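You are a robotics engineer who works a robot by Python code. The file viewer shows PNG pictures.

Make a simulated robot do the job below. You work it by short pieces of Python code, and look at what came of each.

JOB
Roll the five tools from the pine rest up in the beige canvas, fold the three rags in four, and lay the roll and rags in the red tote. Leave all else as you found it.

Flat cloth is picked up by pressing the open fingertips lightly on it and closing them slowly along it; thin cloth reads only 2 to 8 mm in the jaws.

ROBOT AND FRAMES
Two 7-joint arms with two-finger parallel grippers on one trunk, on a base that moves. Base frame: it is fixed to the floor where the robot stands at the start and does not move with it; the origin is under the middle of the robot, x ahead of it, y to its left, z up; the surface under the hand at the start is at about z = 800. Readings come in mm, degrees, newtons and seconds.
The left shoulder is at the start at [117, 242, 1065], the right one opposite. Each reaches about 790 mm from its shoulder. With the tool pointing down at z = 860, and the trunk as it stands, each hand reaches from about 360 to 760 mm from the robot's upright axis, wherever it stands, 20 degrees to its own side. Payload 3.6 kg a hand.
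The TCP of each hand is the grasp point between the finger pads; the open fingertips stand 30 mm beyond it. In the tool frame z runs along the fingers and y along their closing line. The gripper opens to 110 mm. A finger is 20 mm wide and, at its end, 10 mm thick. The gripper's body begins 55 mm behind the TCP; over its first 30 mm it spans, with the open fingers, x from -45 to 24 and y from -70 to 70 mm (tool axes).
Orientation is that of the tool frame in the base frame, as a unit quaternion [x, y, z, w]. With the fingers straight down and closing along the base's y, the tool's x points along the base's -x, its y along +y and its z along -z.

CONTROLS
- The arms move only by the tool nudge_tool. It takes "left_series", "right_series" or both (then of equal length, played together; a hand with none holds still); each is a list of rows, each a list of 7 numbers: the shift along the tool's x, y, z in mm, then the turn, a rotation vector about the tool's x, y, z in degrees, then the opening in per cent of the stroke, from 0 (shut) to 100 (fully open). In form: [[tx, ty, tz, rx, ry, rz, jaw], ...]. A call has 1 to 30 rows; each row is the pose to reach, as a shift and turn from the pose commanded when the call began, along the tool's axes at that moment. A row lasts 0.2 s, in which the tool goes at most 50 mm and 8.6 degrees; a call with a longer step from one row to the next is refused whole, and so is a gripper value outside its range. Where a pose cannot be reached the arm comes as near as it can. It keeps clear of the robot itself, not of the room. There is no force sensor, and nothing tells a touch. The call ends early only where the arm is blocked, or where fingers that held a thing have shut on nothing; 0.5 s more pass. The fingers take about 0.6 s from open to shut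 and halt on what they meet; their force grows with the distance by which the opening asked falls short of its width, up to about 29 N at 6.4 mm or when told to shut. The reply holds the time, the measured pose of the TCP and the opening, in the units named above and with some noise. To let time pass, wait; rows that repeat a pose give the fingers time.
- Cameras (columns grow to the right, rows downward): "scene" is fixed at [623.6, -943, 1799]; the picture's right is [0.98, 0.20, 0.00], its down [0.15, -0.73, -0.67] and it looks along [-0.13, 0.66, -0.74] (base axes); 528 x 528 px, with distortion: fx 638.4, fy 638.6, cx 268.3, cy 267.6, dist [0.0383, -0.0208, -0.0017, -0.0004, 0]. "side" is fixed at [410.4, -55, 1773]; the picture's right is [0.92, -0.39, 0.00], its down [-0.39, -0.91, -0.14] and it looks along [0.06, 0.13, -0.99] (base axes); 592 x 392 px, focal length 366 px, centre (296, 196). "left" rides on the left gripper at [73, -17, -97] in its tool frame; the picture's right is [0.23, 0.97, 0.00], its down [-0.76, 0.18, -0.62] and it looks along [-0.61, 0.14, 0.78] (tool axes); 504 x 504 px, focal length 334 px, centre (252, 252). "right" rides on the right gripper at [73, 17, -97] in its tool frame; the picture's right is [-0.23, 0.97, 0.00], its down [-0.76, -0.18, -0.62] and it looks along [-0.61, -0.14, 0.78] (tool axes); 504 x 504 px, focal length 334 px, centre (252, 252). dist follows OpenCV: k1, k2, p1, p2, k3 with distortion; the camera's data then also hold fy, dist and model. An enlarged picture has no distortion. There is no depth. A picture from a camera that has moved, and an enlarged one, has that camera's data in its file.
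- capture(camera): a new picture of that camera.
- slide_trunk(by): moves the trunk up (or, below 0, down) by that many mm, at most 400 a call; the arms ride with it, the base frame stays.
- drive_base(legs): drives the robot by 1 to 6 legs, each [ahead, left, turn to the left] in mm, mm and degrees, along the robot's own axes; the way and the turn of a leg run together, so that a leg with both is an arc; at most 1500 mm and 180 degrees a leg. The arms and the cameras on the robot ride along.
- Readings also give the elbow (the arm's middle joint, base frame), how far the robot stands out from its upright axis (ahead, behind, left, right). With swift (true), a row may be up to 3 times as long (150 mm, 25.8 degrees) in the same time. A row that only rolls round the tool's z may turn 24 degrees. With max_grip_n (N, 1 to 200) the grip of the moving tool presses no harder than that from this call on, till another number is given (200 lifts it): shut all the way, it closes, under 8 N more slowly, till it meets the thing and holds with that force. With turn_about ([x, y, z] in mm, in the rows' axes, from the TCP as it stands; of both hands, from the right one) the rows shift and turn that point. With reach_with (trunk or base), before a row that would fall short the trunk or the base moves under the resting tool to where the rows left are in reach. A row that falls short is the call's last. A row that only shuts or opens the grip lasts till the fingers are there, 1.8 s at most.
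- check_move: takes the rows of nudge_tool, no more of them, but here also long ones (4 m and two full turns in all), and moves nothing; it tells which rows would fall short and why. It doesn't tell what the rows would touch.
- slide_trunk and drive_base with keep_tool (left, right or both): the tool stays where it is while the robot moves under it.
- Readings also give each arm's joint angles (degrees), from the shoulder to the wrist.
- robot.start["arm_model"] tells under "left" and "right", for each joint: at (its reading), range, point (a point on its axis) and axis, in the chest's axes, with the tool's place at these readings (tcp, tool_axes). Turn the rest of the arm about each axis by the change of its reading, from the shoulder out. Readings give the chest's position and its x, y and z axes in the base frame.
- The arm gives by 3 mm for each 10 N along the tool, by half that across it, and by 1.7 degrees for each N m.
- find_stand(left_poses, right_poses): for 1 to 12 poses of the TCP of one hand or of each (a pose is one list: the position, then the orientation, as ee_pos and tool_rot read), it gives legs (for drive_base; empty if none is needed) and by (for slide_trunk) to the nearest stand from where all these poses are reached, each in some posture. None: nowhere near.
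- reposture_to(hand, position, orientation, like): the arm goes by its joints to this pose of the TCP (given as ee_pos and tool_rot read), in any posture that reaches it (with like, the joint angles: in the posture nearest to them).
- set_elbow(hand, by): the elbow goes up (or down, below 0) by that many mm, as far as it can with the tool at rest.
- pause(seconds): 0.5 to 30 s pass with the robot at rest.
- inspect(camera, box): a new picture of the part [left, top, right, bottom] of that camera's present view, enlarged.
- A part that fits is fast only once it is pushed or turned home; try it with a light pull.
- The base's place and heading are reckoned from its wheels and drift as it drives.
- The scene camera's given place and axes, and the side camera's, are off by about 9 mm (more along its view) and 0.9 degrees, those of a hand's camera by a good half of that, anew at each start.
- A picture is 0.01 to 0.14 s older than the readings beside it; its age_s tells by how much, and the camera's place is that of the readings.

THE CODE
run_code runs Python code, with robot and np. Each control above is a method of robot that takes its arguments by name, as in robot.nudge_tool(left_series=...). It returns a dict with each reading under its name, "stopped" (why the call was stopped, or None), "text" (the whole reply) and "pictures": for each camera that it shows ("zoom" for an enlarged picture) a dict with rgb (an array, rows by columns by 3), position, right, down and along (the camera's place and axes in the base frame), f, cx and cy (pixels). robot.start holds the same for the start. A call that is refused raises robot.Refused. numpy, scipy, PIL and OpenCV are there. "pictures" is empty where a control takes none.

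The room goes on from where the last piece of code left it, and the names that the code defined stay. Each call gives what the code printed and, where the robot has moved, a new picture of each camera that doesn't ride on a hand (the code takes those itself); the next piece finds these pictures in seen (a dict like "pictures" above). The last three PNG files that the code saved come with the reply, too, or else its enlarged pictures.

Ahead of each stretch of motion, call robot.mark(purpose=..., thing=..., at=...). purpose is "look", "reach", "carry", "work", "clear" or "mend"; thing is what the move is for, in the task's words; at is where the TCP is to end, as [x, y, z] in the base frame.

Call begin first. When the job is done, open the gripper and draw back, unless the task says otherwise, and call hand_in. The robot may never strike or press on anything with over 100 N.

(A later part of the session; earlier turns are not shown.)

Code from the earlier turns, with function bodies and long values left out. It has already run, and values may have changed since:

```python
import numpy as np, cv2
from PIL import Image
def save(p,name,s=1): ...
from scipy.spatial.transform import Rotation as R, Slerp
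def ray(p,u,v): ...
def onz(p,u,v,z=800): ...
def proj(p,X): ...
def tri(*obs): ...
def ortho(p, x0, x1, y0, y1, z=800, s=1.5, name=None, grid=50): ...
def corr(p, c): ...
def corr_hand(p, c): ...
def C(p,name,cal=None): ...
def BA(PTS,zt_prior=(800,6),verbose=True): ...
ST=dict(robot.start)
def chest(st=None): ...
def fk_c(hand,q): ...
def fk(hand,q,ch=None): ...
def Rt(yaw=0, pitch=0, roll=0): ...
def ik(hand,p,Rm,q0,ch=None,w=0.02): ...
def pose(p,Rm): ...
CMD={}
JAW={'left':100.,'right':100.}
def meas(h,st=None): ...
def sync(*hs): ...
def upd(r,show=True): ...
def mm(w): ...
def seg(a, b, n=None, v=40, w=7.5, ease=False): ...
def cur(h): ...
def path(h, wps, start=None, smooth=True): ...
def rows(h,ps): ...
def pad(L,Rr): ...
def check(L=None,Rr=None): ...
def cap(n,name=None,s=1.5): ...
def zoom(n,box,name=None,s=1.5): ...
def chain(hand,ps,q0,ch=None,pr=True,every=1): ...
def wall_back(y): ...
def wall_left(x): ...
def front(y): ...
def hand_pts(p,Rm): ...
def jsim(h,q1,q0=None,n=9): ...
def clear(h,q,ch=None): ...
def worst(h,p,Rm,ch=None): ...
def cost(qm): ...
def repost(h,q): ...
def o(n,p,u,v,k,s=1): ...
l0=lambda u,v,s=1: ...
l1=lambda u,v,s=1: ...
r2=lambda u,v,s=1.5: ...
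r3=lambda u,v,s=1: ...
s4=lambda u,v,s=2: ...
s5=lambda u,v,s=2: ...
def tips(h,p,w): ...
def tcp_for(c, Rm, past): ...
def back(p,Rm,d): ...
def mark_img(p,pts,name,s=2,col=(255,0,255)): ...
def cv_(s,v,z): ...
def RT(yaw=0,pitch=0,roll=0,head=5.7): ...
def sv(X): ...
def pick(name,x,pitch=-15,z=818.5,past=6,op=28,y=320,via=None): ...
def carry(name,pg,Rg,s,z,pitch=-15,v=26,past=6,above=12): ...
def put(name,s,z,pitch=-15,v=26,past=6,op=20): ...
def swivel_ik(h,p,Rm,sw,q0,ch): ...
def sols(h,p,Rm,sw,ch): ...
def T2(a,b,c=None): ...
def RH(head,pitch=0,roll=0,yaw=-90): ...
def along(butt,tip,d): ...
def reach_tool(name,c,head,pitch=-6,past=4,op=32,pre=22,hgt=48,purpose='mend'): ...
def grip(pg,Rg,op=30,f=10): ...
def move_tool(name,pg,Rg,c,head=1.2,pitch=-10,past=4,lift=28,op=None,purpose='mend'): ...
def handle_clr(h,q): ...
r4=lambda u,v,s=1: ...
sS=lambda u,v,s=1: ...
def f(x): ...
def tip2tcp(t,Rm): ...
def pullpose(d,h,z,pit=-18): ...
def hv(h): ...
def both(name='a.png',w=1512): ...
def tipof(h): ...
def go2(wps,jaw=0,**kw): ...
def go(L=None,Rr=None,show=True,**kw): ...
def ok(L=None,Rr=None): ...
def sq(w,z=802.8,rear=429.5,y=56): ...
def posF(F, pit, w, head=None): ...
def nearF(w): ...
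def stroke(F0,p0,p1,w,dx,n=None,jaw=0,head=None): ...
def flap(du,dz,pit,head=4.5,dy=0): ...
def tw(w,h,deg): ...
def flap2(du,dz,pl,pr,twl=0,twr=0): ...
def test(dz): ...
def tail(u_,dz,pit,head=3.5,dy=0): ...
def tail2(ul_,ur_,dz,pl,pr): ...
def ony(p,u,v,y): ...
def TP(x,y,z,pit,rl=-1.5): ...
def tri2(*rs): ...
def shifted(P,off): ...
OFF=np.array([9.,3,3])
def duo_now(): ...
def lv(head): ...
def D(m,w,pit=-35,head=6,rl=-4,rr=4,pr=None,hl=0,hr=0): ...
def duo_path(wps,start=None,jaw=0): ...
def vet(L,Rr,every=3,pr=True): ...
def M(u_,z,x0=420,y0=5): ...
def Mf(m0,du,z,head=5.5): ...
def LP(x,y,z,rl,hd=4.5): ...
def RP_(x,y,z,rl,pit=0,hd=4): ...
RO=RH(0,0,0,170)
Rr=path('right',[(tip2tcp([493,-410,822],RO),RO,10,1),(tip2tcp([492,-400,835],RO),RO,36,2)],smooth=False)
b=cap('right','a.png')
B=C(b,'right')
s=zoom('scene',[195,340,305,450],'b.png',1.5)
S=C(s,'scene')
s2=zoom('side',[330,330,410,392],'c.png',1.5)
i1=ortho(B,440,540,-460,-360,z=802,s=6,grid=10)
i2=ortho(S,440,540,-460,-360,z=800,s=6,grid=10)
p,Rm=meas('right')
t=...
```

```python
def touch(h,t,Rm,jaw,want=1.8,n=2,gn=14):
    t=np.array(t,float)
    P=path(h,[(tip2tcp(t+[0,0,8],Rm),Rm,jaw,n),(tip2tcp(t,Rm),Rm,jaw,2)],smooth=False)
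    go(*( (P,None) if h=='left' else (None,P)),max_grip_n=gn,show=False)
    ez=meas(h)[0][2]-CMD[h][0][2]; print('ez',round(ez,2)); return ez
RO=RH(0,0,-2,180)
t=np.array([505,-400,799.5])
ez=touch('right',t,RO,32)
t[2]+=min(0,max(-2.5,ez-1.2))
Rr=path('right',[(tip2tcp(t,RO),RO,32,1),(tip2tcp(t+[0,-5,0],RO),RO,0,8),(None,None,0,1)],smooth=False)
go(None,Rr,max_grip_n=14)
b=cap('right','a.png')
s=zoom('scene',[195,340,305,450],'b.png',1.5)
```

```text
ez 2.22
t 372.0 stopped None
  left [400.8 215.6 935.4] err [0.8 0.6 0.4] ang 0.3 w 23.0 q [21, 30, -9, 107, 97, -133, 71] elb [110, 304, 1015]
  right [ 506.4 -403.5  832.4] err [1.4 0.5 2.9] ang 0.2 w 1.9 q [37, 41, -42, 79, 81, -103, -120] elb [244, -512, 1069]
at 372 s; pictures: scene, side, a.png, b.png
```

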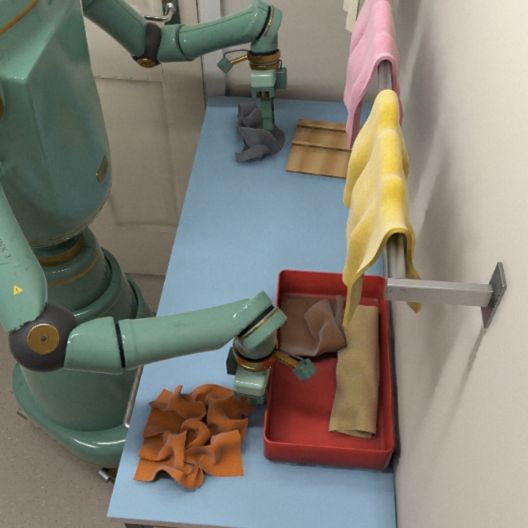

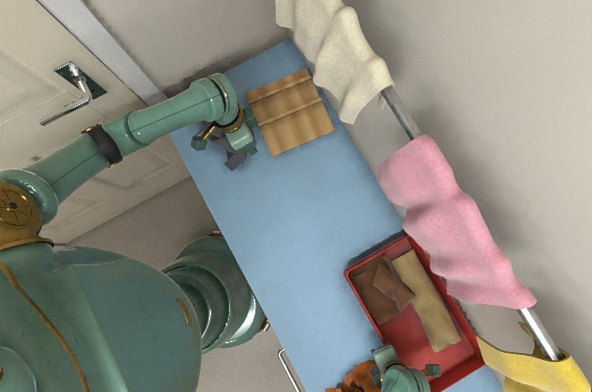

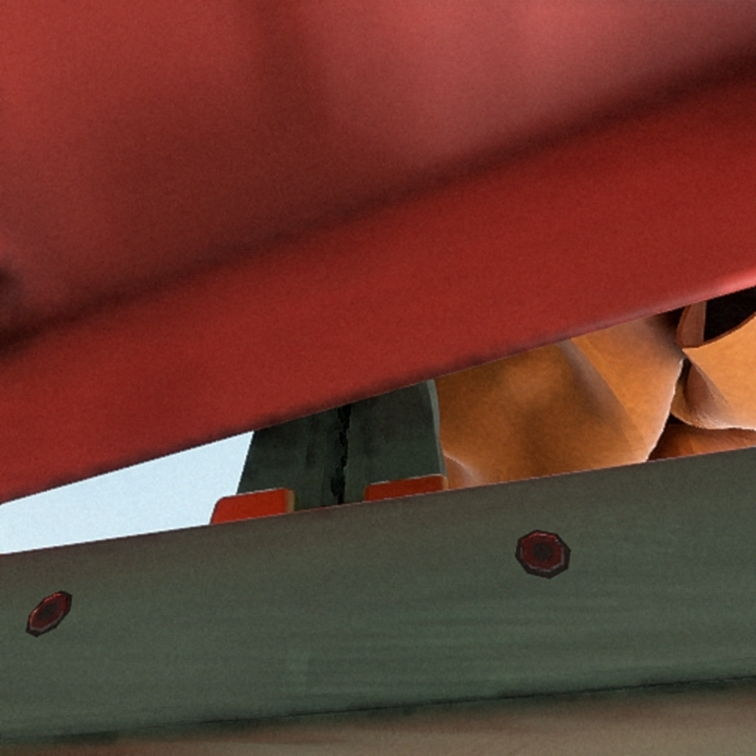

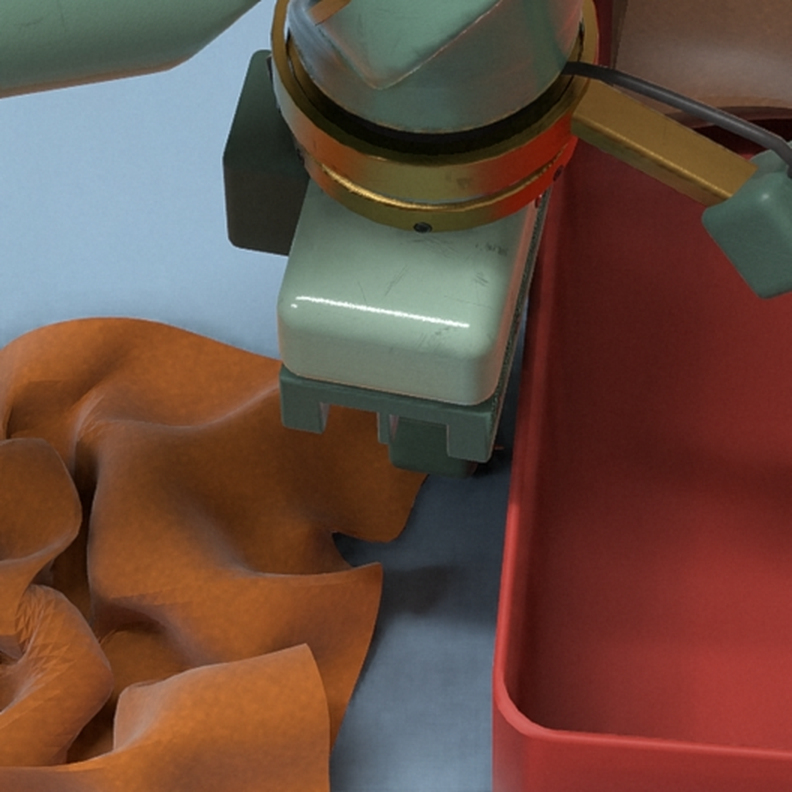

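```python
robot.mark(purpose='carry',thing='orange rag',at=[445,-60,1195])
Rr=path('right',[((500,-406,865),RO,0,2),((470,-420,940),RH(0,-8,0,150),0,5)])
go(None,Rr,max_grip_n=14,show=False)
r=robot.slide_trunk(by=58); upd(r,True); sync()
Rh=RH(10,-45,0,90)
Rr=path('right',[((440,-385,1100),RH(5,-28,0,115),0,6),((435,-260,1170),RH(8,-42,0,95),0,5),((442,-130,1192),Rh,0,4),((445,-75,1195),Rh,0,3),((445,-60,1195),Rh,0,3)])
RA=RH(4,-12,-48)
L=path('left',[(tip2tcp([425,110,1000],RA),RA,30,len(Rr))])
vet(L,Rr,every=5)
```

```text
t 375.2 stopped None
  left [400.5 215.3 992.5] err [ 0.5  0.3 57.5] ang 0.4 w 23.0 q [38, 54, -46, 105, 98, -94, 65] elb [117, 393, 1176]
  right [ 470.4 -420.1  995.9] err [ 0.4 -0.1 55.9] ang 0.3 w 1.9 q [41, 61, -50, 104, 92, -99, -78] elb [209, -590, 1205]
[401, 211, 994] e0.0 [37, 54, -45, 106, 96, -92, 61] elb [114, 393, 1174] wr [372, 261, 1175]
[405, 191, 1000] e0.0 [31, 55, -40, 109, 93, -83, 37] elb [100, 393, 1165] wr [356, 259, 1171]
[409, 171, 1007] e0.0 [27, 54, -36, 110, 94, -75, 11] elb [91, 390, 1155] wr [350, 261, 1163]
[413, 151, 1013] e0.0 [25, 51, -33, 107, 100, -72, -16] elb [89, 381, 1143] wr [354, 265, 1153]
[417, 131, 1020] e0.0 [25, 47, -31, 103, 109, -75, -42] elb [97, 366, 1128] wr [368, 266, 1144]
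handle 53 max|q6| 92 max q4 110
[465, -414, 1013] e0.0 [41, 64, -49, 109, 90, -97, -71] elb [202, -598, 1214] wr [429, -419, 1200]
[441, -381, 1099] e0.0 [40, 72, -44, 132, 81, -95, -31] elb [180, -621, 1246] wr [352, -389, 1267]
[436, -258, 1168] e0.0 [55, 49, -52, 141, 81, -124, 16] elb [269, -543, 1205] wr [310, -276, 1310]
[443, -112, 1193] e0.0 [69, 21, -66, 127, 86, -142, 41] elb [349, -398, 1213] wr [311, -135, 1327]
[445, -60, 1195] e0.0 [71, 12, -69, 118, 85, -143, 42] elb [356, -347, 1219] wr [313, -83, 1329]
right max|q6| 143 max q4 141
check: every row is in reach
at 375 s; pictures: scene, side
```

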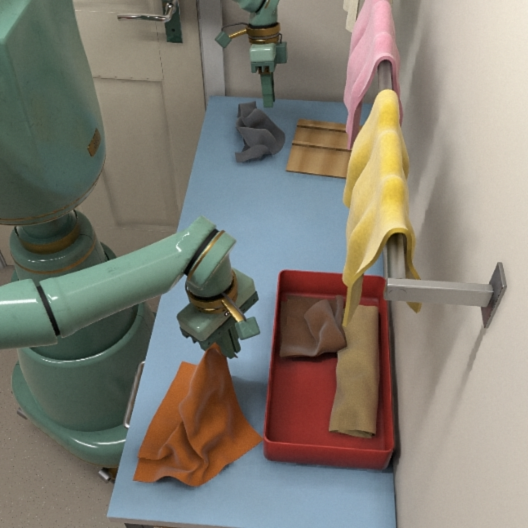

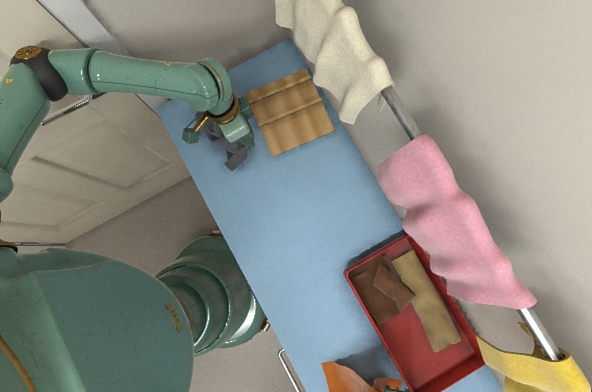

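```python
r=robot.set_elbow(hand='left',by=-95); upd(r,True); print(r['stopped'])
print(handle_clr('left',np.array(ST['left_joint angles'])))
vet(L,Rr,every=6)
```

```text
t 376.7 stopped None
  left [400.5 214.5 993.2] err [ 0.  -0.8  0.7] ang 0.2 w 23.0 q [21, 32, -12, 105, 96, -129, 69] elb [106, 309, 1080]
  right [ 470.1 -420.5  996.7] err [-0.3 -0.4  0.8] ang 0.0 w 1.9 q [42, 61, -50, 104, 92, -99, -78] elb [209, -590, 1206]
None
57.58285759060021
[401, 211, 994] e0.0 [20, 31, -11, 106, 94, -128, 64] elb [103, 304, 1077] wr [372, 261, 1175]
[406, 187, 1002] e0.0 [15, 26, -5, 109, 91, -120, 33] elb [88, 282, 1058] wr [354, 259, 1170]
[411, 163, 1009] e0.0 [14, 22, -1, 109, 93, -115, 4] elb [83, 262, 1048] wr [350, 263, 1159]
[416, 139, 1017] e0.0 [15, 18, 1, 105, 101, -115, -23] elb [92, 247, 1044] wr [361, 266, 1148]
[417, 131, 1020] e0.0 [16, 18, 1, 103, 104, -117, -31] elb [98, 243, 1044] wr [368, 266, 1144]
handle 59 max|q6| 128 max q4 110
[465, -414, 1013] e0.0 [41, 64, -49, 109, 90, -97, -71] elb [202, -598, 1213] wr [429, -419, 1200]
[439, -360, 1114] e0.0 [42, 69, -44, 135, 81, -99, -23] elb [190, -614, 1239] wr [342, -371, 1277]
[438, -195, 1181] e0.0 [62, 36, -60, 136, 85, -135, 30] elb [315, -481, 1204] wr [309, -216, 1319]
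[445, -70, 1195] e0.0 [70, 13, -69, 120, 85, -143, 42] elb [356, -357, 1218] wr [313, -93, 1329]
[445, -60, 1195] e0.0 [71, 12, -69, 118, 85, -143, 42] elb [356, -347, 1219] wr [313, -83, 1329]
right max|q6| 143 max q4 141
check: every row is in reach
at 377 s; pictures: scene, side
```

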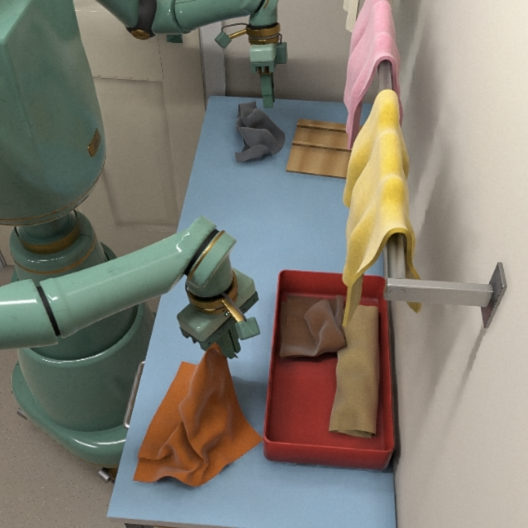

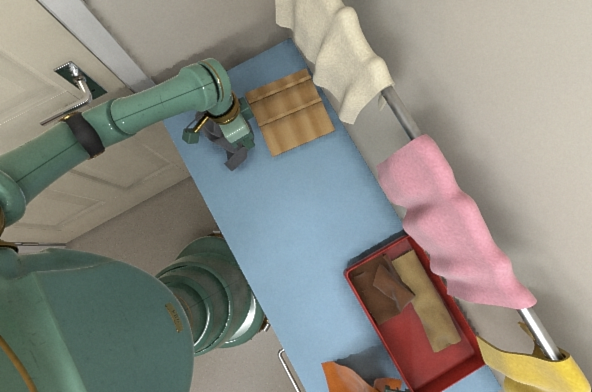

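```python
go(L,Rr,max_grip_n=14)
robot.pause(seconds=2)
a=cap('left','a.png');A=C(a,'left')
s=zoom('scene',[210,80,350,250],'b.png',1.6);S=C(s,'scene')
s2=zoom('side',[275,185,365,275],'c.png',1.5);S2=C(s2,'side')
```

```text
t 381.2 stopped None
  left [ 417.5  131.4 1020.3] err [0.2 0.1 0.7] ang 0.5 w 28.8 q [16, 18, 1, 103, 105, -117, -31] elb [99, 244, 1045]
  right [ 444.4  -58.9 1195.4] err [-0.6  1.1  0.4] ang 0.3 w 1.9 q [71, 12, -69, 118, 84, -143, 42] elb [357, -347, 1220]
at 384 s; pictures: scene, side, a.png, b.png, c.png
```

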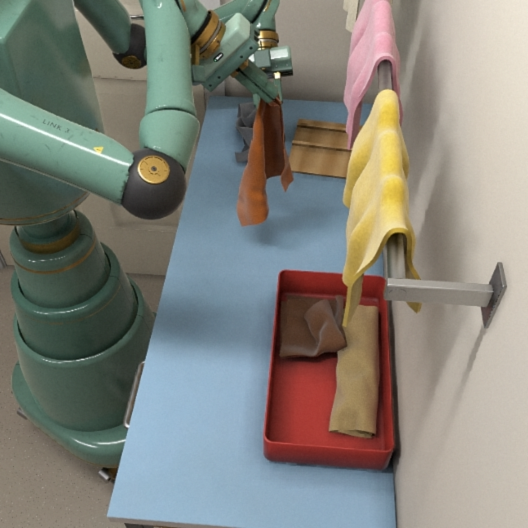

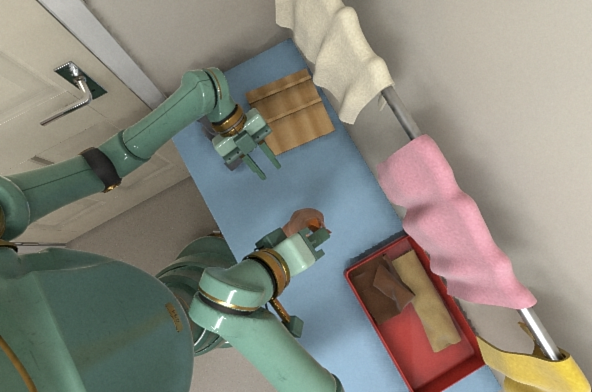

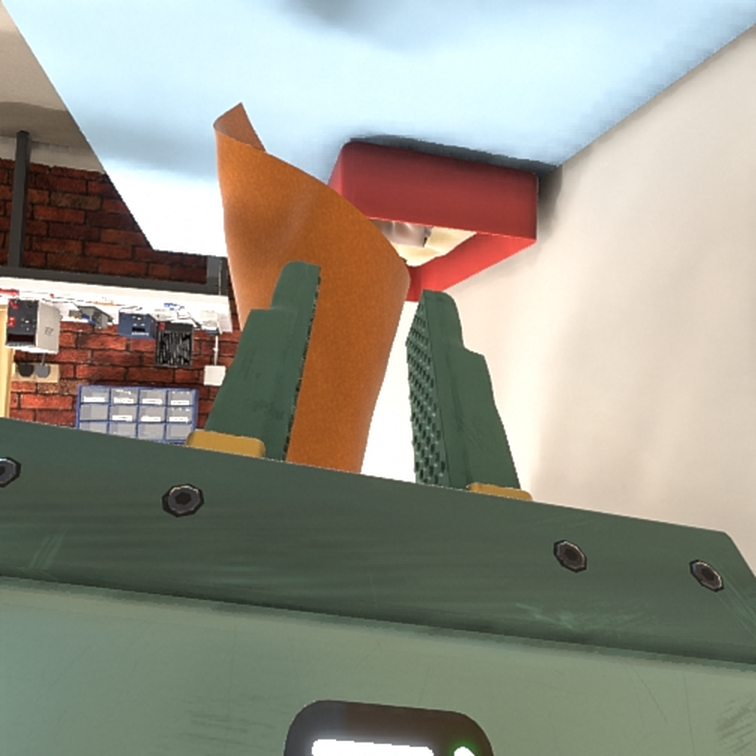

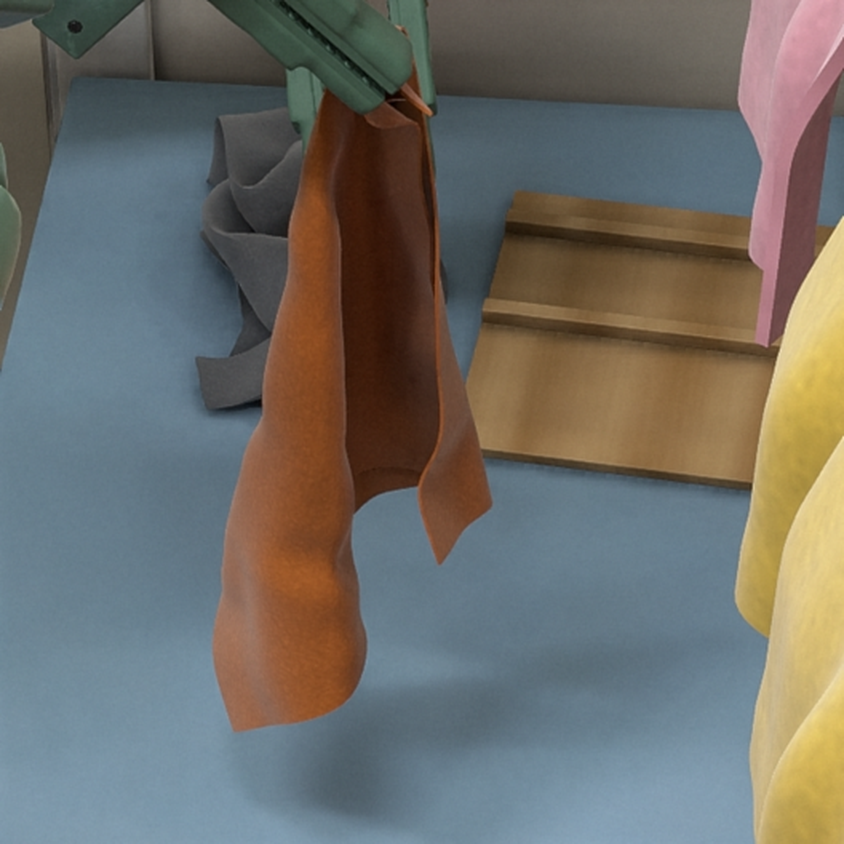

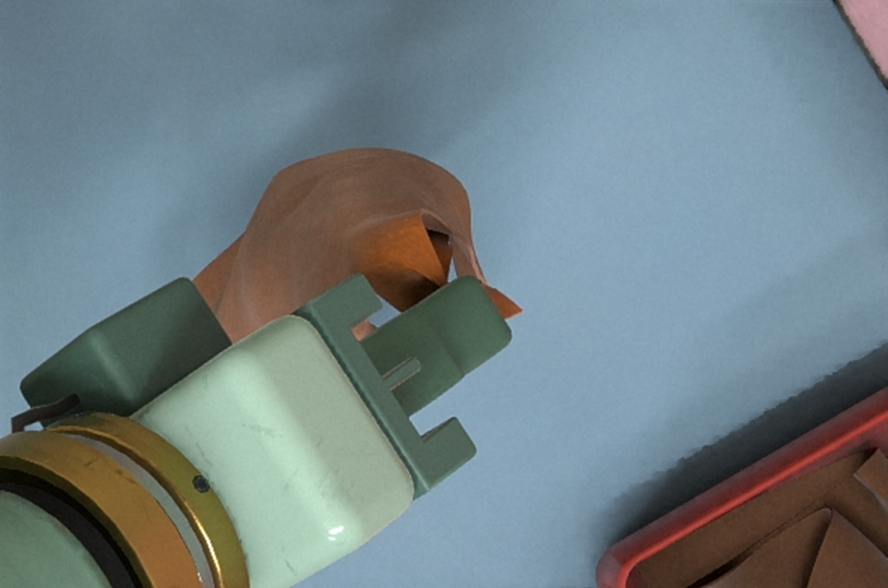

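```python
def roll_rows(h,deg,n,p1=None):
    p0,R0=CMD[h]; p1=p0 if p1 is None else np.array(p1,float)
    ss=[(1-np.cos(np.pi*i/n))/2*.5+.5*i/n for i in range(1,n+1)]
    return [(p0+(p1-p0)*s_,R0*R.from_euler('z',deg*s_,degrees=True),JAW[h]) for s_ in ss]
robot.mark(purpose='work',thing='orange rag',at=[445,-60,1195])
Rr=roll_rows('right',-170,11)
chain('right',Rr,ST['right_joint angles'],every=5); ok(None,Rr)
go(None,Rr,max_grip_n=14)
robot.pause(seconds=2)
a=cap('left','a.png');A=C(a,'left')
s=zoom('scene',[210,80,350,250],'b.png',1.6);S=C(s,'scene')
s2=zoom('side',[275,185,365,275],'c.png',1.5);S2=C(s2,'side')
```

```text
[445, -60, 1195] e0.0 [71, 12, -70, 118, 85, -142, 33] elb [358, -348, 1222] wr [313, -83, 1329]
[445, -60, 1195] e0.0 [76, 13, -74, 118, 85, -137, -52] elb [364, -355, 1245] wr [313, -83, 1329]
[445, -60, 1195] e0.0 [80, 14, -77, 118, 85, -133, -126] elb [368, -359, 1262] wr [313, -83, 1329]
check: every row is in reach
t 387.6 stopped None
  left [ 417.4  131.3 1020.2] err [ 0.1 -0.   0.6] ang 0.5 w 28.8 q [16, 18, 1, 103, 104, -117, -31] elb [99, 244, 1045]
  right [ 444.4  -59.7 1196. ] err [-0.6  0.3  1. ] ang 0.5 w 1.9 q [79, 14, -76, 118, 86, -133, -126] elb [368, -359, 1260]
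at 391 s; pictures: scene, side, a.png, b.png, c.png
```

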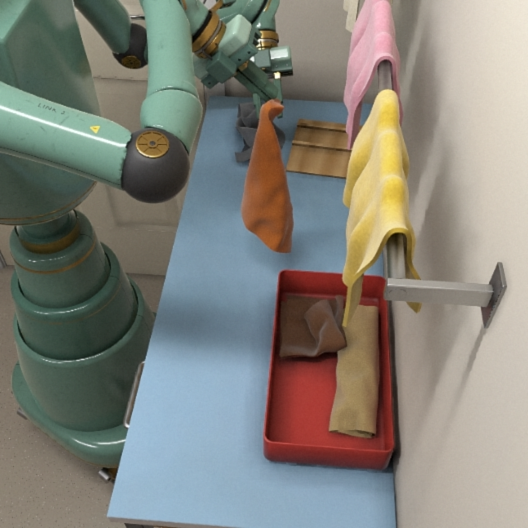

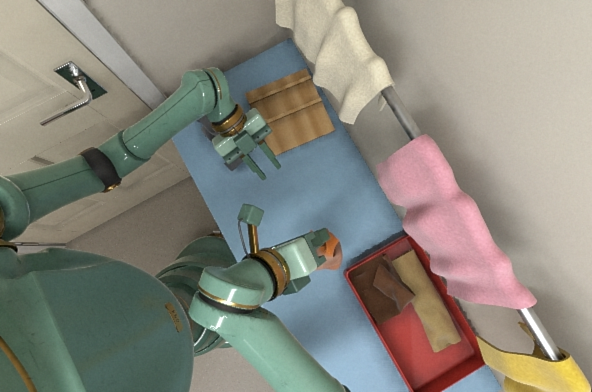

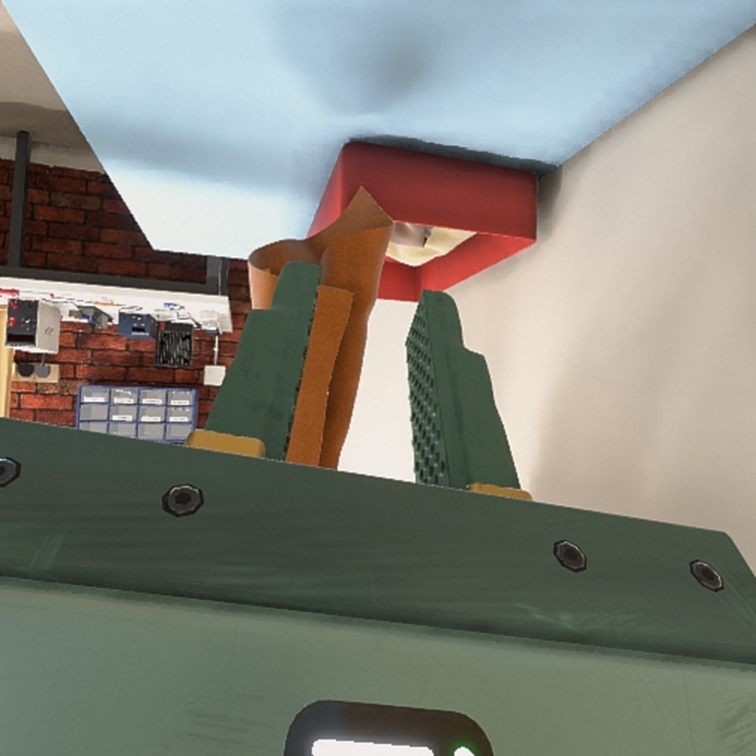

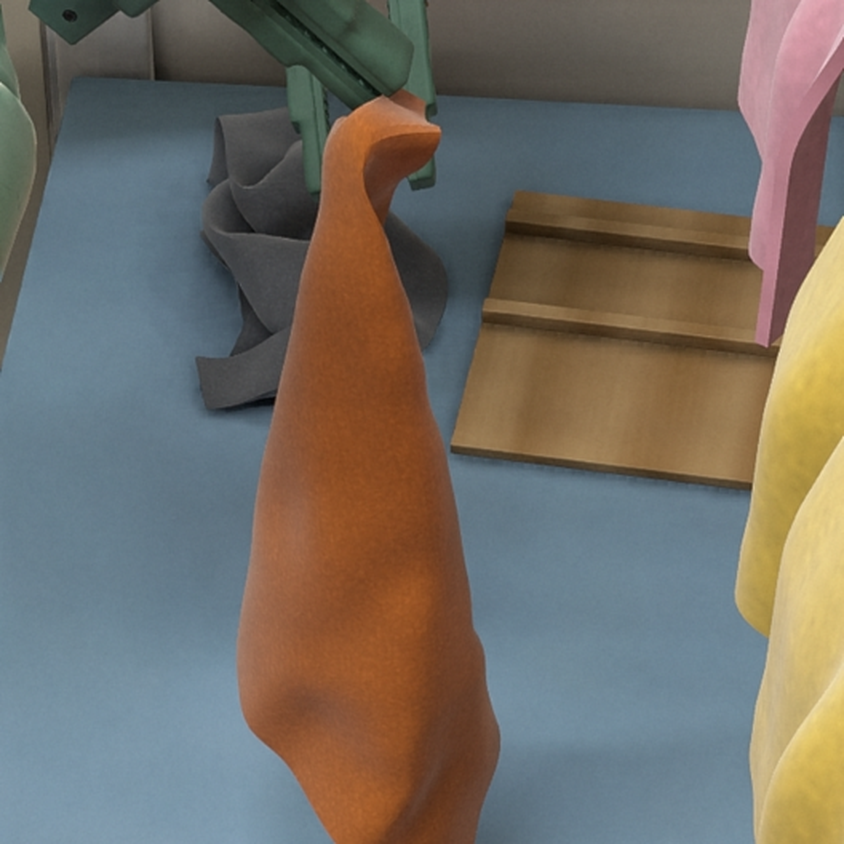

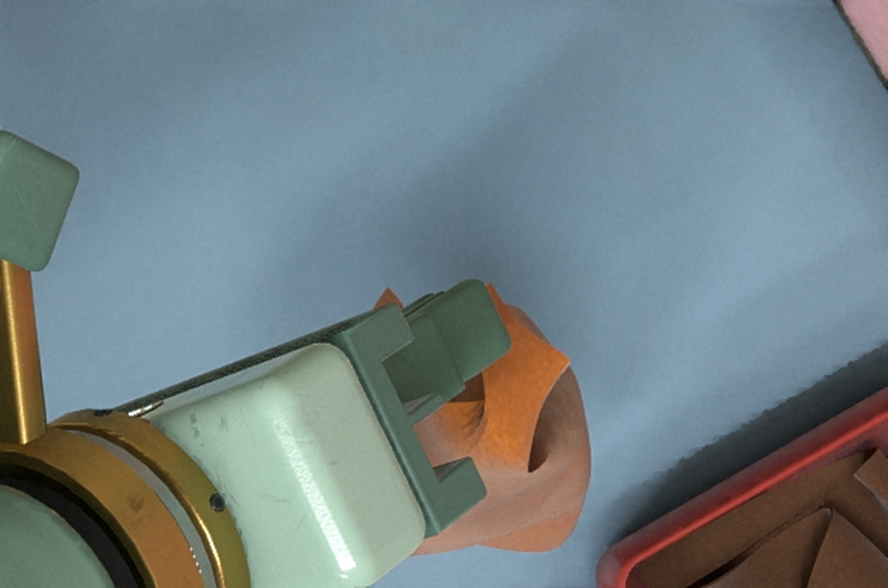

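```python
print(meas('left'),meas('right'))
print(CMD,JAW)
```

```text
(array([ 417.4,  131.3, 1020.2]), Rotation.from_matrix(array([[-0.1,  1. ,  0.3],
                            [ 0.7,  0.2, -0.7],
                            [-0.7,  0.1, -0.7]]))) (array([ 444.4,  -59.7, 1196. ]), Rotation.from_matrix(array([[-0.1,  0.7,  0.7],
                            [ 1. , -0. ,  0.1],
                            [ 0.1,  0.7, -0.7]])))
{'left': (array([ 417.3,  131.3, 1019.6]), Rotation.from_matrix(array([[-0. ,  1. ,  0.3],
                            [ 0.7,  0.2, -0.7],
                            [-0.7,  0.1, -0.7]]))), 'right': (array([ 445.,  -60., 1195.]), Rotation.from_matrix(array([[-0.1,  0.7,  0.7],
                            [ 1. , -0.1,  0.1],
                            [ 0.1,  0.7, -0.7]])))} {'left': 27.27272727272727, 'right': 0.0}
at 391 s; pictures: none, as the robot has not moved
```

```python
A=cap('left','a.png',2)
S2=zoom('side',[230,110,390,270],'b.png',1.5)
SC=zoom('scene',[130,40,370,280],'c.png',1.5)
print(A['rgb'].shape,S2['rgb'].shape,SC['rgb'].shape)
```

```text
(504, 504, 3) (392, 592, 3) (528, 528, 3)
at 394 s; pictures: a.png, b.png, c.png
```

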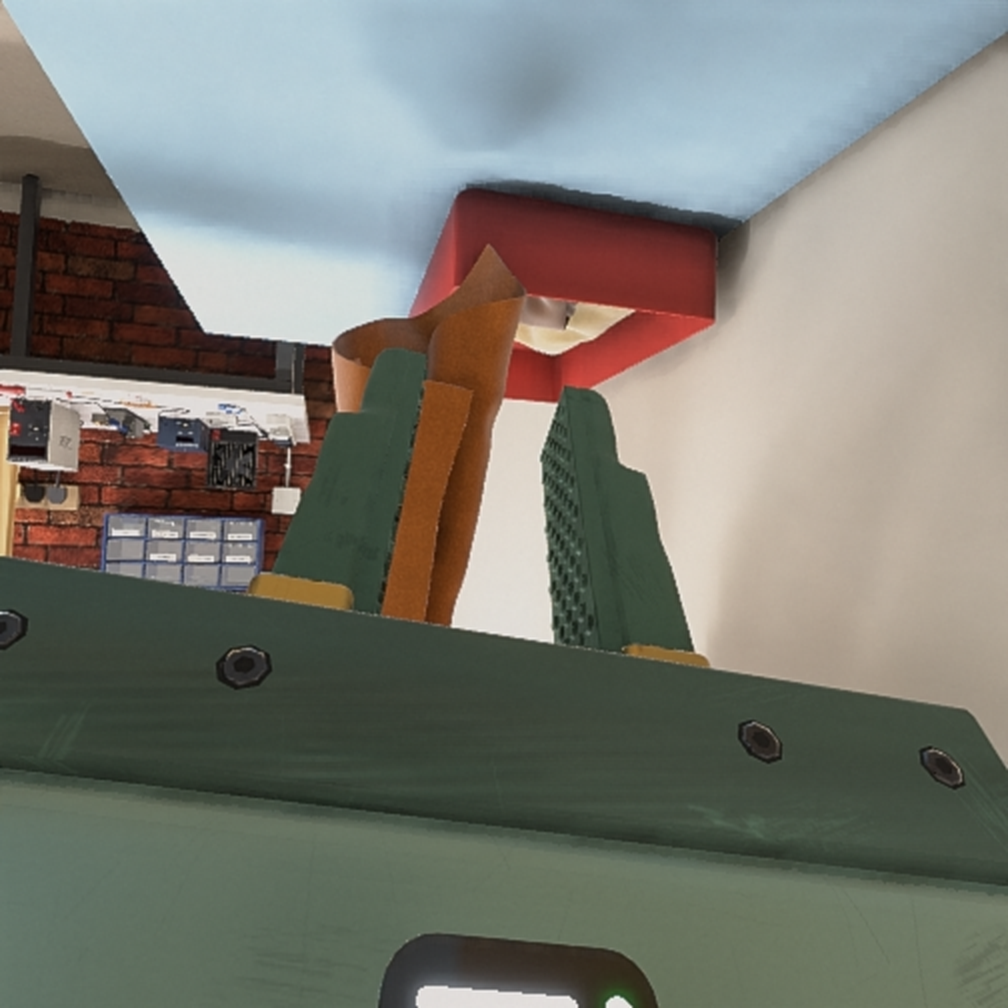

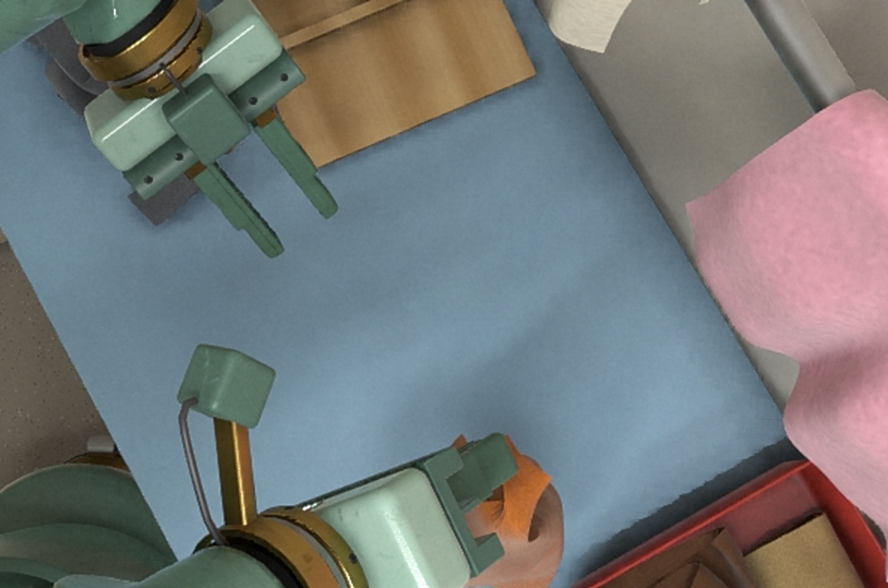

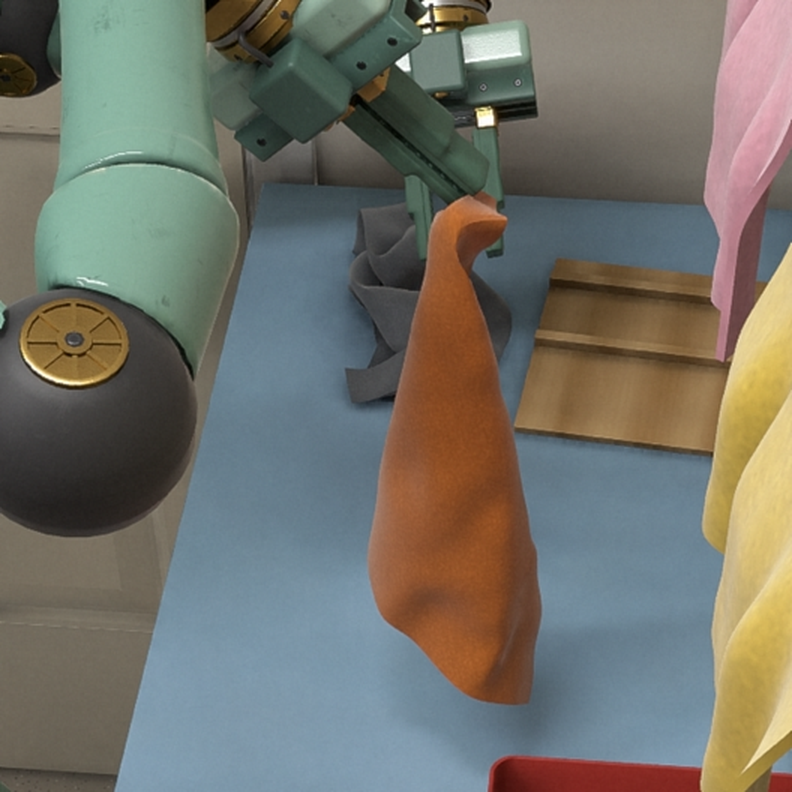

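```python
AZ=zoom('left',[150,100,310,260],'a.png',2)
S3=zoom('side',[290,210,350,270],'b.png',2)
print(AZ['rgb'].shape,S3['rgb'].shape)
print(tri2((C(A,'left'),473/2,390/2),(C(S2,'side'),463/1.5,436/1.5)))
print(tri2((C(A,'left'),490/2,244/2),(C(SC,'scene'),529/1.5,703/1.5)))
```

```text
(504, 504, 3) (392, 592, 3)
(array([466.6, -39.8, 963.1]), [2.0, 2.0])
(array([ 503.2, -115.5,  858.2]), [2.6, 2.6])
at 394 s; pictures: a.png, b.png
```

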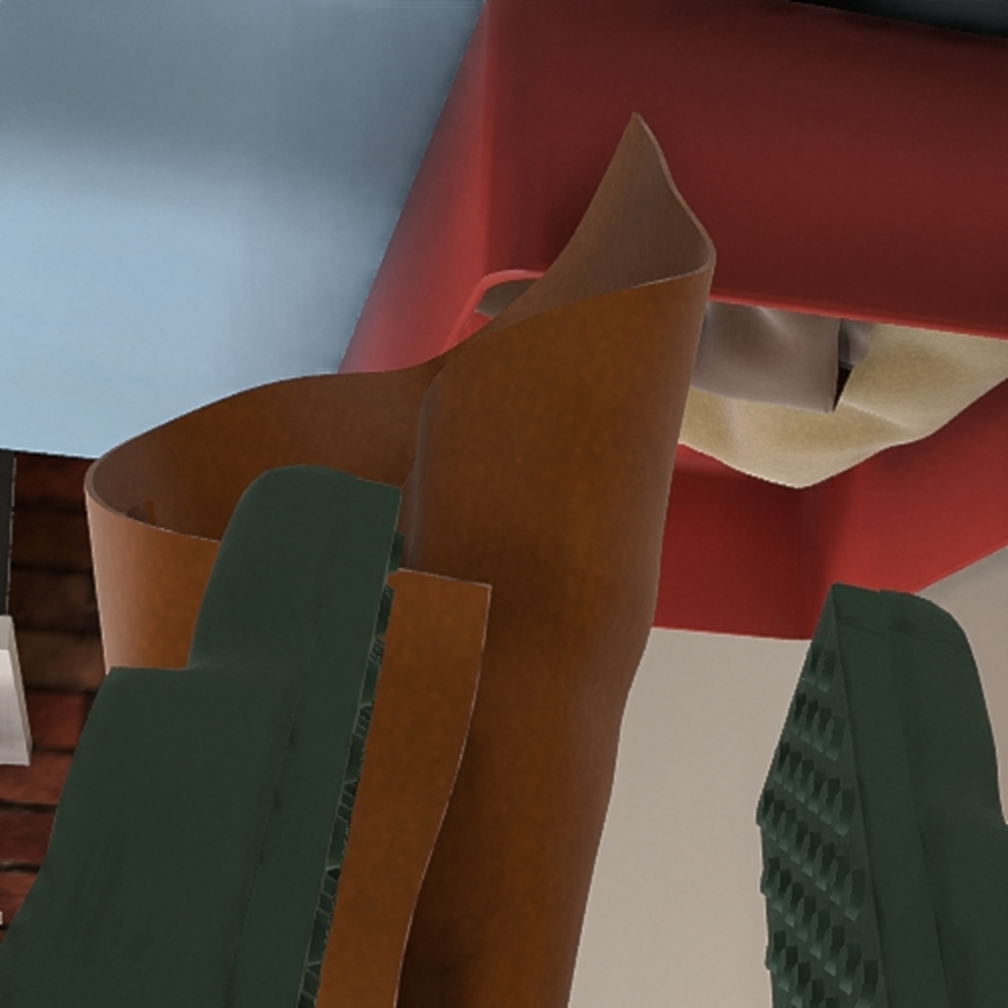

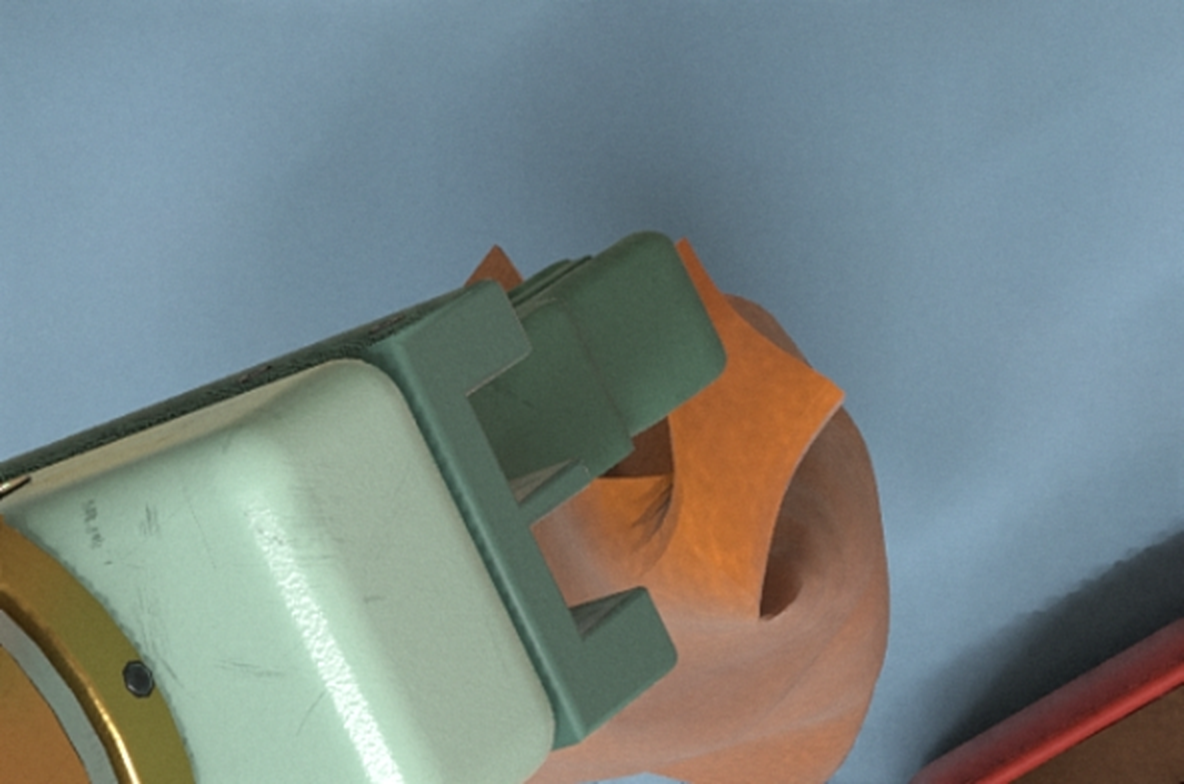

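```python
p0,R0=CMD['right']; tR=p0+30*R0.apply([0,0,1]); print(tR)
def yaw_rows(h,deg,n,t1=None):
    p0,R0=CMD[h]; t0=p0+30*R0.apply([0,0,1]); t1=t0 if t1 is None else np.array(t1,float)
    ss=[(1-np.cos(np.pi*i/n))/2*.5+.5*i/n for i in range(1,n+1)]
    out=[]
    for s_ in ss:
        Rm=R.from_euler('z',deg*s_,degrees=True)*R0
        out.append((tip2tcp(t0+(t1-t0)*s_,Rm),Rm,JAW[h]))
    return out
Rr=yaw_rows('right',45,9)
T=np.array([466.6,-39.8,963.1]); c=tR-OFF
T1=c+R.from_euler('z',45,degrees=True).apply(T-c); print(T1)
RLg=RH(-8,0,-74); dz=RLg.apply([0,0,1]); print(dz)
L=path('left',[(tip2tcp(T1+[0,0,17]-dz*np.array([1,1,0])*55,RLg),RLg,28,9)])
vet(L,Rr)
print(robot.start['arm_model']['right'])
```

```text
[ 465.9  -56.3 1173.8]
[450.  -38.7 963.1]
[-0.1 -1.  -0.3]
[422, 121, 1016] e0.0 [17, 16, 1, 99, 107, -117, -33] elb [107, 238, 1045] wr [381, 265, 1134]
[437, 92, 1006] e0.0 [23, 13, -2, 86, 115, -120, -39] elb [136, 223, 1052] wr [420, 255, 1102]
[452, 62, 995] e0.0 [30, 9, -4, 69, 122, -124, -45] elb [172, 205, 1066] wr [460, 238, 1066]
[461, 42, 988] e0.0 [36, 6, -5, 54, 127, -128, -51] elb [202, 191, 1084] wr [487, 223, 1041]
handle 115 max|q6| 128 max q4 99
[445, -61, 1195] e0.0 [78, 16, -75, 119, 83, -130, -132] elb [366, -366, 1254] wr [314, -92, 1329]
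[447, -67, 1195] e0.0 [73, 22, -70, 123, 75, -112, -160] elb [355, -405, 1236] wr [330, -132, 1329]
[452, -72, 1195] e0.0 [123, 26, -123, 122, 65, -44, -170] elb [333, -428, 1460] wr [360, -171, 1329]
[454, -74, 1195] e0.0 [133, 20, -136, 120, 54, -22, -170] elb [312, -404, 1506] wr [377, -184, 1329]
right max|q6| 130 max q4 123
check: every row is in reach
{'at': [126.59, 14.17, -75.21, 116.2, -104.2, 120.59, -114.9], 'range': [[-66.0, 170.0], [-23.0, 147.0], [-147.0, 147.0], [2.0, 144.0], [-164.0, 164.0], [-164.0, 164.0], [-172.0, 172.0]], 'point': [[19.5, -173.7, 0.2], [19.5, -241.8, 0.2], [92.4, -264.7, 54.3], [263.5, -290.8, 190.7], [255.8, -197.7, 215.3], [195.1, -11.8, 226.2], [210.1, -11.4, 173.3]], 'axis': [[0.0, -1.0, -0.0001], [0.5964, 0.0001, -0.8027], [0.7783, -0.2449, 0.5782], [-0.6268, -0.2476, 0.7388], [-0.3098, 0.9492, 0.0553], [-0.622, 0.3644, -0.6931], [0.2719, 0.0064, -0.9623]], 'slides': [False, False, False, False, False, False, False], 'tcp': [246.8, -10.6, 43.3], 'tool_axes': [[-0.9623, -0.0044, -0.272], [-0.006, 1.0, 0.005], [0.2719, 0.0064, -0.9623]]}
at 394 s; pictures: scene, side
```

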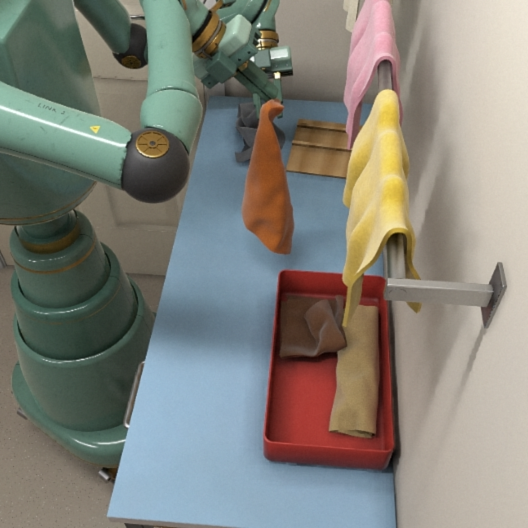

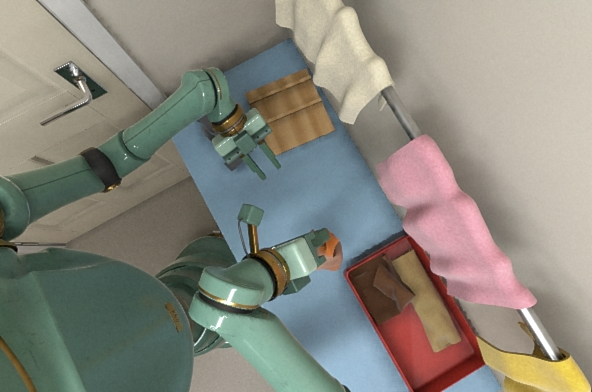

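```python
Rr=yaw_rows('right',24,9)
T1=c+R.from_euler('z',24,degrees=True).apply(T-c); print(T1)
for hd in(-15,-22):
    RLg=RH(hd,0,-72); dz=RLg.apply([0,0,1]); print(dz)
    L=path('left',[(tip2tcp(T1+[0,0,17]-dz*np.array([1,1,0])*45,RLg),RLg,28,9)])
    try: vet(L,Rr,every=4)
    except Exception as e: print(e)
    L2=L+path('left',[(tip2tcp(T1+[0,0,14]+dz*np.array([1,1,0])*20,RLg),RLg,28,4)],start=L[-1])
    chain('left',L2,ST['left_joint angles'],every=12)
```

```text
[457.8 -37.5 963.1]
[-0.2 -0.9 -0.3]
[424, 120, 1016] e0.0 [18, 16, 0, 98, 107, -118, -33] elb [110, 238, 1047] wr [385, 263, 1135]
[450, 76, 1003] e0.0 [29, 12, -5, 76, 118, -124, -42] elb [166, 217, 1066] wr [453, 242, 1094]
[476, 31, 989] e0.0 [46, 4, -7, 38, 126, -133, -56] elb [244, 181, 1120] wr [523, 206, 1048]
handle 114 max|q6| 133 max q4 98
[445, -61, 1195] e0.0 [78, 15, -76, 119, 84, -132, -129] elb [367, -363, 1257] wr [314, -88, 1329]
[446, -65, 1195] e0.0 [74, 20, -72, 122, 77, -119, -150] elb [359, -392, 1241] wr [323, -119, 1329]
[448, -68, 1195] e0.0 [72, 24, -68, 123, 75, -107, -168] elb [351, -415, 1232] wr [337, -143, 1329]
right max|q6| 132 max q4 123
check: every row is in reach
[424, 120, 1016] e0.0 [18, 16, 0, 98, 107, -118, -33] elb [110, 238, 1047] wr [385, 263, 1135]
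[460, -28, 986] e0.0 [40, -1, -9, 49, 120, -127, -53] elb [222, 151, 1095] wr [507, 146, 1045]
[-0.4 -0.9 -0.3]
[425, 120, 1016] e0.0 [19, 17, 0, 98, 108, -118, -33] elb [113, 239, 1048] wr [388, 263, 1135]
[455, 74, 1003] e0.0 [32, 12, -7, 71, 121, -127, -42] elb [182, 218, 1076] wr [470, 240, 1095]
[485, 29, 989] e5.7 [60, 1, -11, 11, 122, -134, -70] elb [290, 169, 1184] wr [546, 196, 1052]
handle 114 max|q6| 136 max q4 98
[445, -61, 1195] e0.0 [78, 15, -76, 119, 84, -132, -129] elb [367, -363, 1257] wr [314, -88, 1329]
[446, -65, 1195] e0.0 [74, 20, -72, 122, 77, -119, -150] elb [359, -392, 1241] wr [323, -119, 1329]
[448, -68, 1195] e0.0 [72, 24, -68, 123, 75, -107, -168] elb [351, -415, 1232] wr [337, -143, 1329]
right max|q6| 132 max q4 123
check: left hand would fall short: row 9 (row 9: the arm is stretched; short by 5.0 mm and 2.0 degrees; the last pose is in reach with the trunk moved by -100.0 mm; with reach_with the robot looks for a place from which the rows are in reach)

[425, 120, 1016] e0.0 [19, 17, 0, 98, 108, -118, -33] elb [113, 239, 1048] wr [388, 263, 1135]
[461, -29, 986] e0.0 [47, -2, -12, 36, 124, -132, -58] elb [251, 148, 1125] wr [529, 139, 1045]
at 394 s; pictures: scene, side
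```

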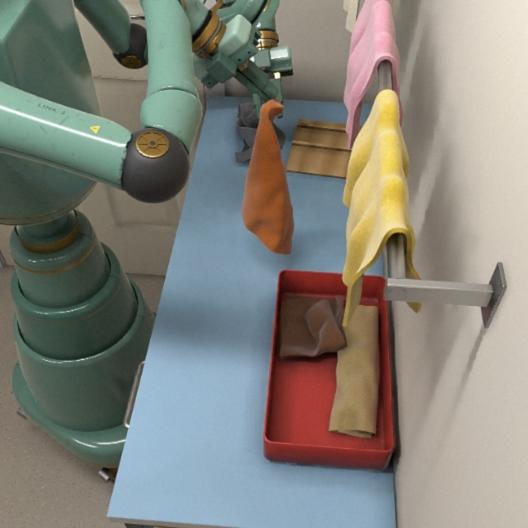

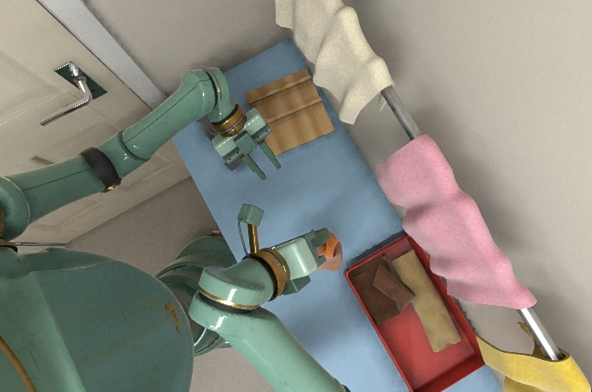

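```python
Rr=yaw_rows('right',22,9,t1=tR+[-18,0,0])
T1=c+R.from_euler('z',22,degrees=True).apply(T-c)+[-18,0,0]; print(T1)
RLg=RH(-16,0,-72); dz=RLg.apply([0,0,1])
L=path('left',[(tip2tcp(T1+[0,0,24]-dz*np.array([1,1,0])*48,RLg),RLg,28,9)])
vet(L,Rr,every=8)
robot.mark(purpose='reach',thing='orange rag',at=[float(v) for v in L[-1][0]])
go(L,Rr,max_grip_n=14)
robot.pause(seconds=1.5)
A=cap('left','a.png',2); S3=zoom('side',[270,200,360,280],'b.png',2); SC=zoom('scene',[170,60,370,260],'c.png',1.5)
```

```text
[440.6 -37.6 963.1]
[422, 120, 1017] e0.0 [18, 17, 0, 99, 107, -118, -33] elb [109, 239, 1047] wr [383, 264, 1136]
[461, 34, 996] e0.0 [42, 6, -10, 48, 131, -135, -50] elb [226, 189, 1104] wr [511, 207, 1055]
handle 113 max|q6| 135 max q4 99
[444, -61, 1195] e0.0 [78, 15, -76, 119, 84, -132, -129] elb [367, -362, 1257] wr [312, -87, 1329]
[430, -68, 1195] e0.0 [72, 23, -70, 126, 76, -113, -160] elb [353, -409, 1233] wr [316, -139, 1329]
right max|q6| 132 max q4 126
check: every row is in reach
t 396.1 stopped None
  left [460.4  33.4 997.1] err [-0.6 -0.3  0.7] ang 0.5 w 28.8 q [42, 7, -12, 48, 133, -134, -50] elb [226, 192, 1104]
  right [ 429.7  -67.1 1195.2] err [-0.2  0.5  0.2] ang 0.3 w 1.9 q [72, 23, -69, 126, 76, -114, -160] elb [353, -407, 1231]
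at 398 s; pictures: scene, side, a.png, b.png, c.png
```

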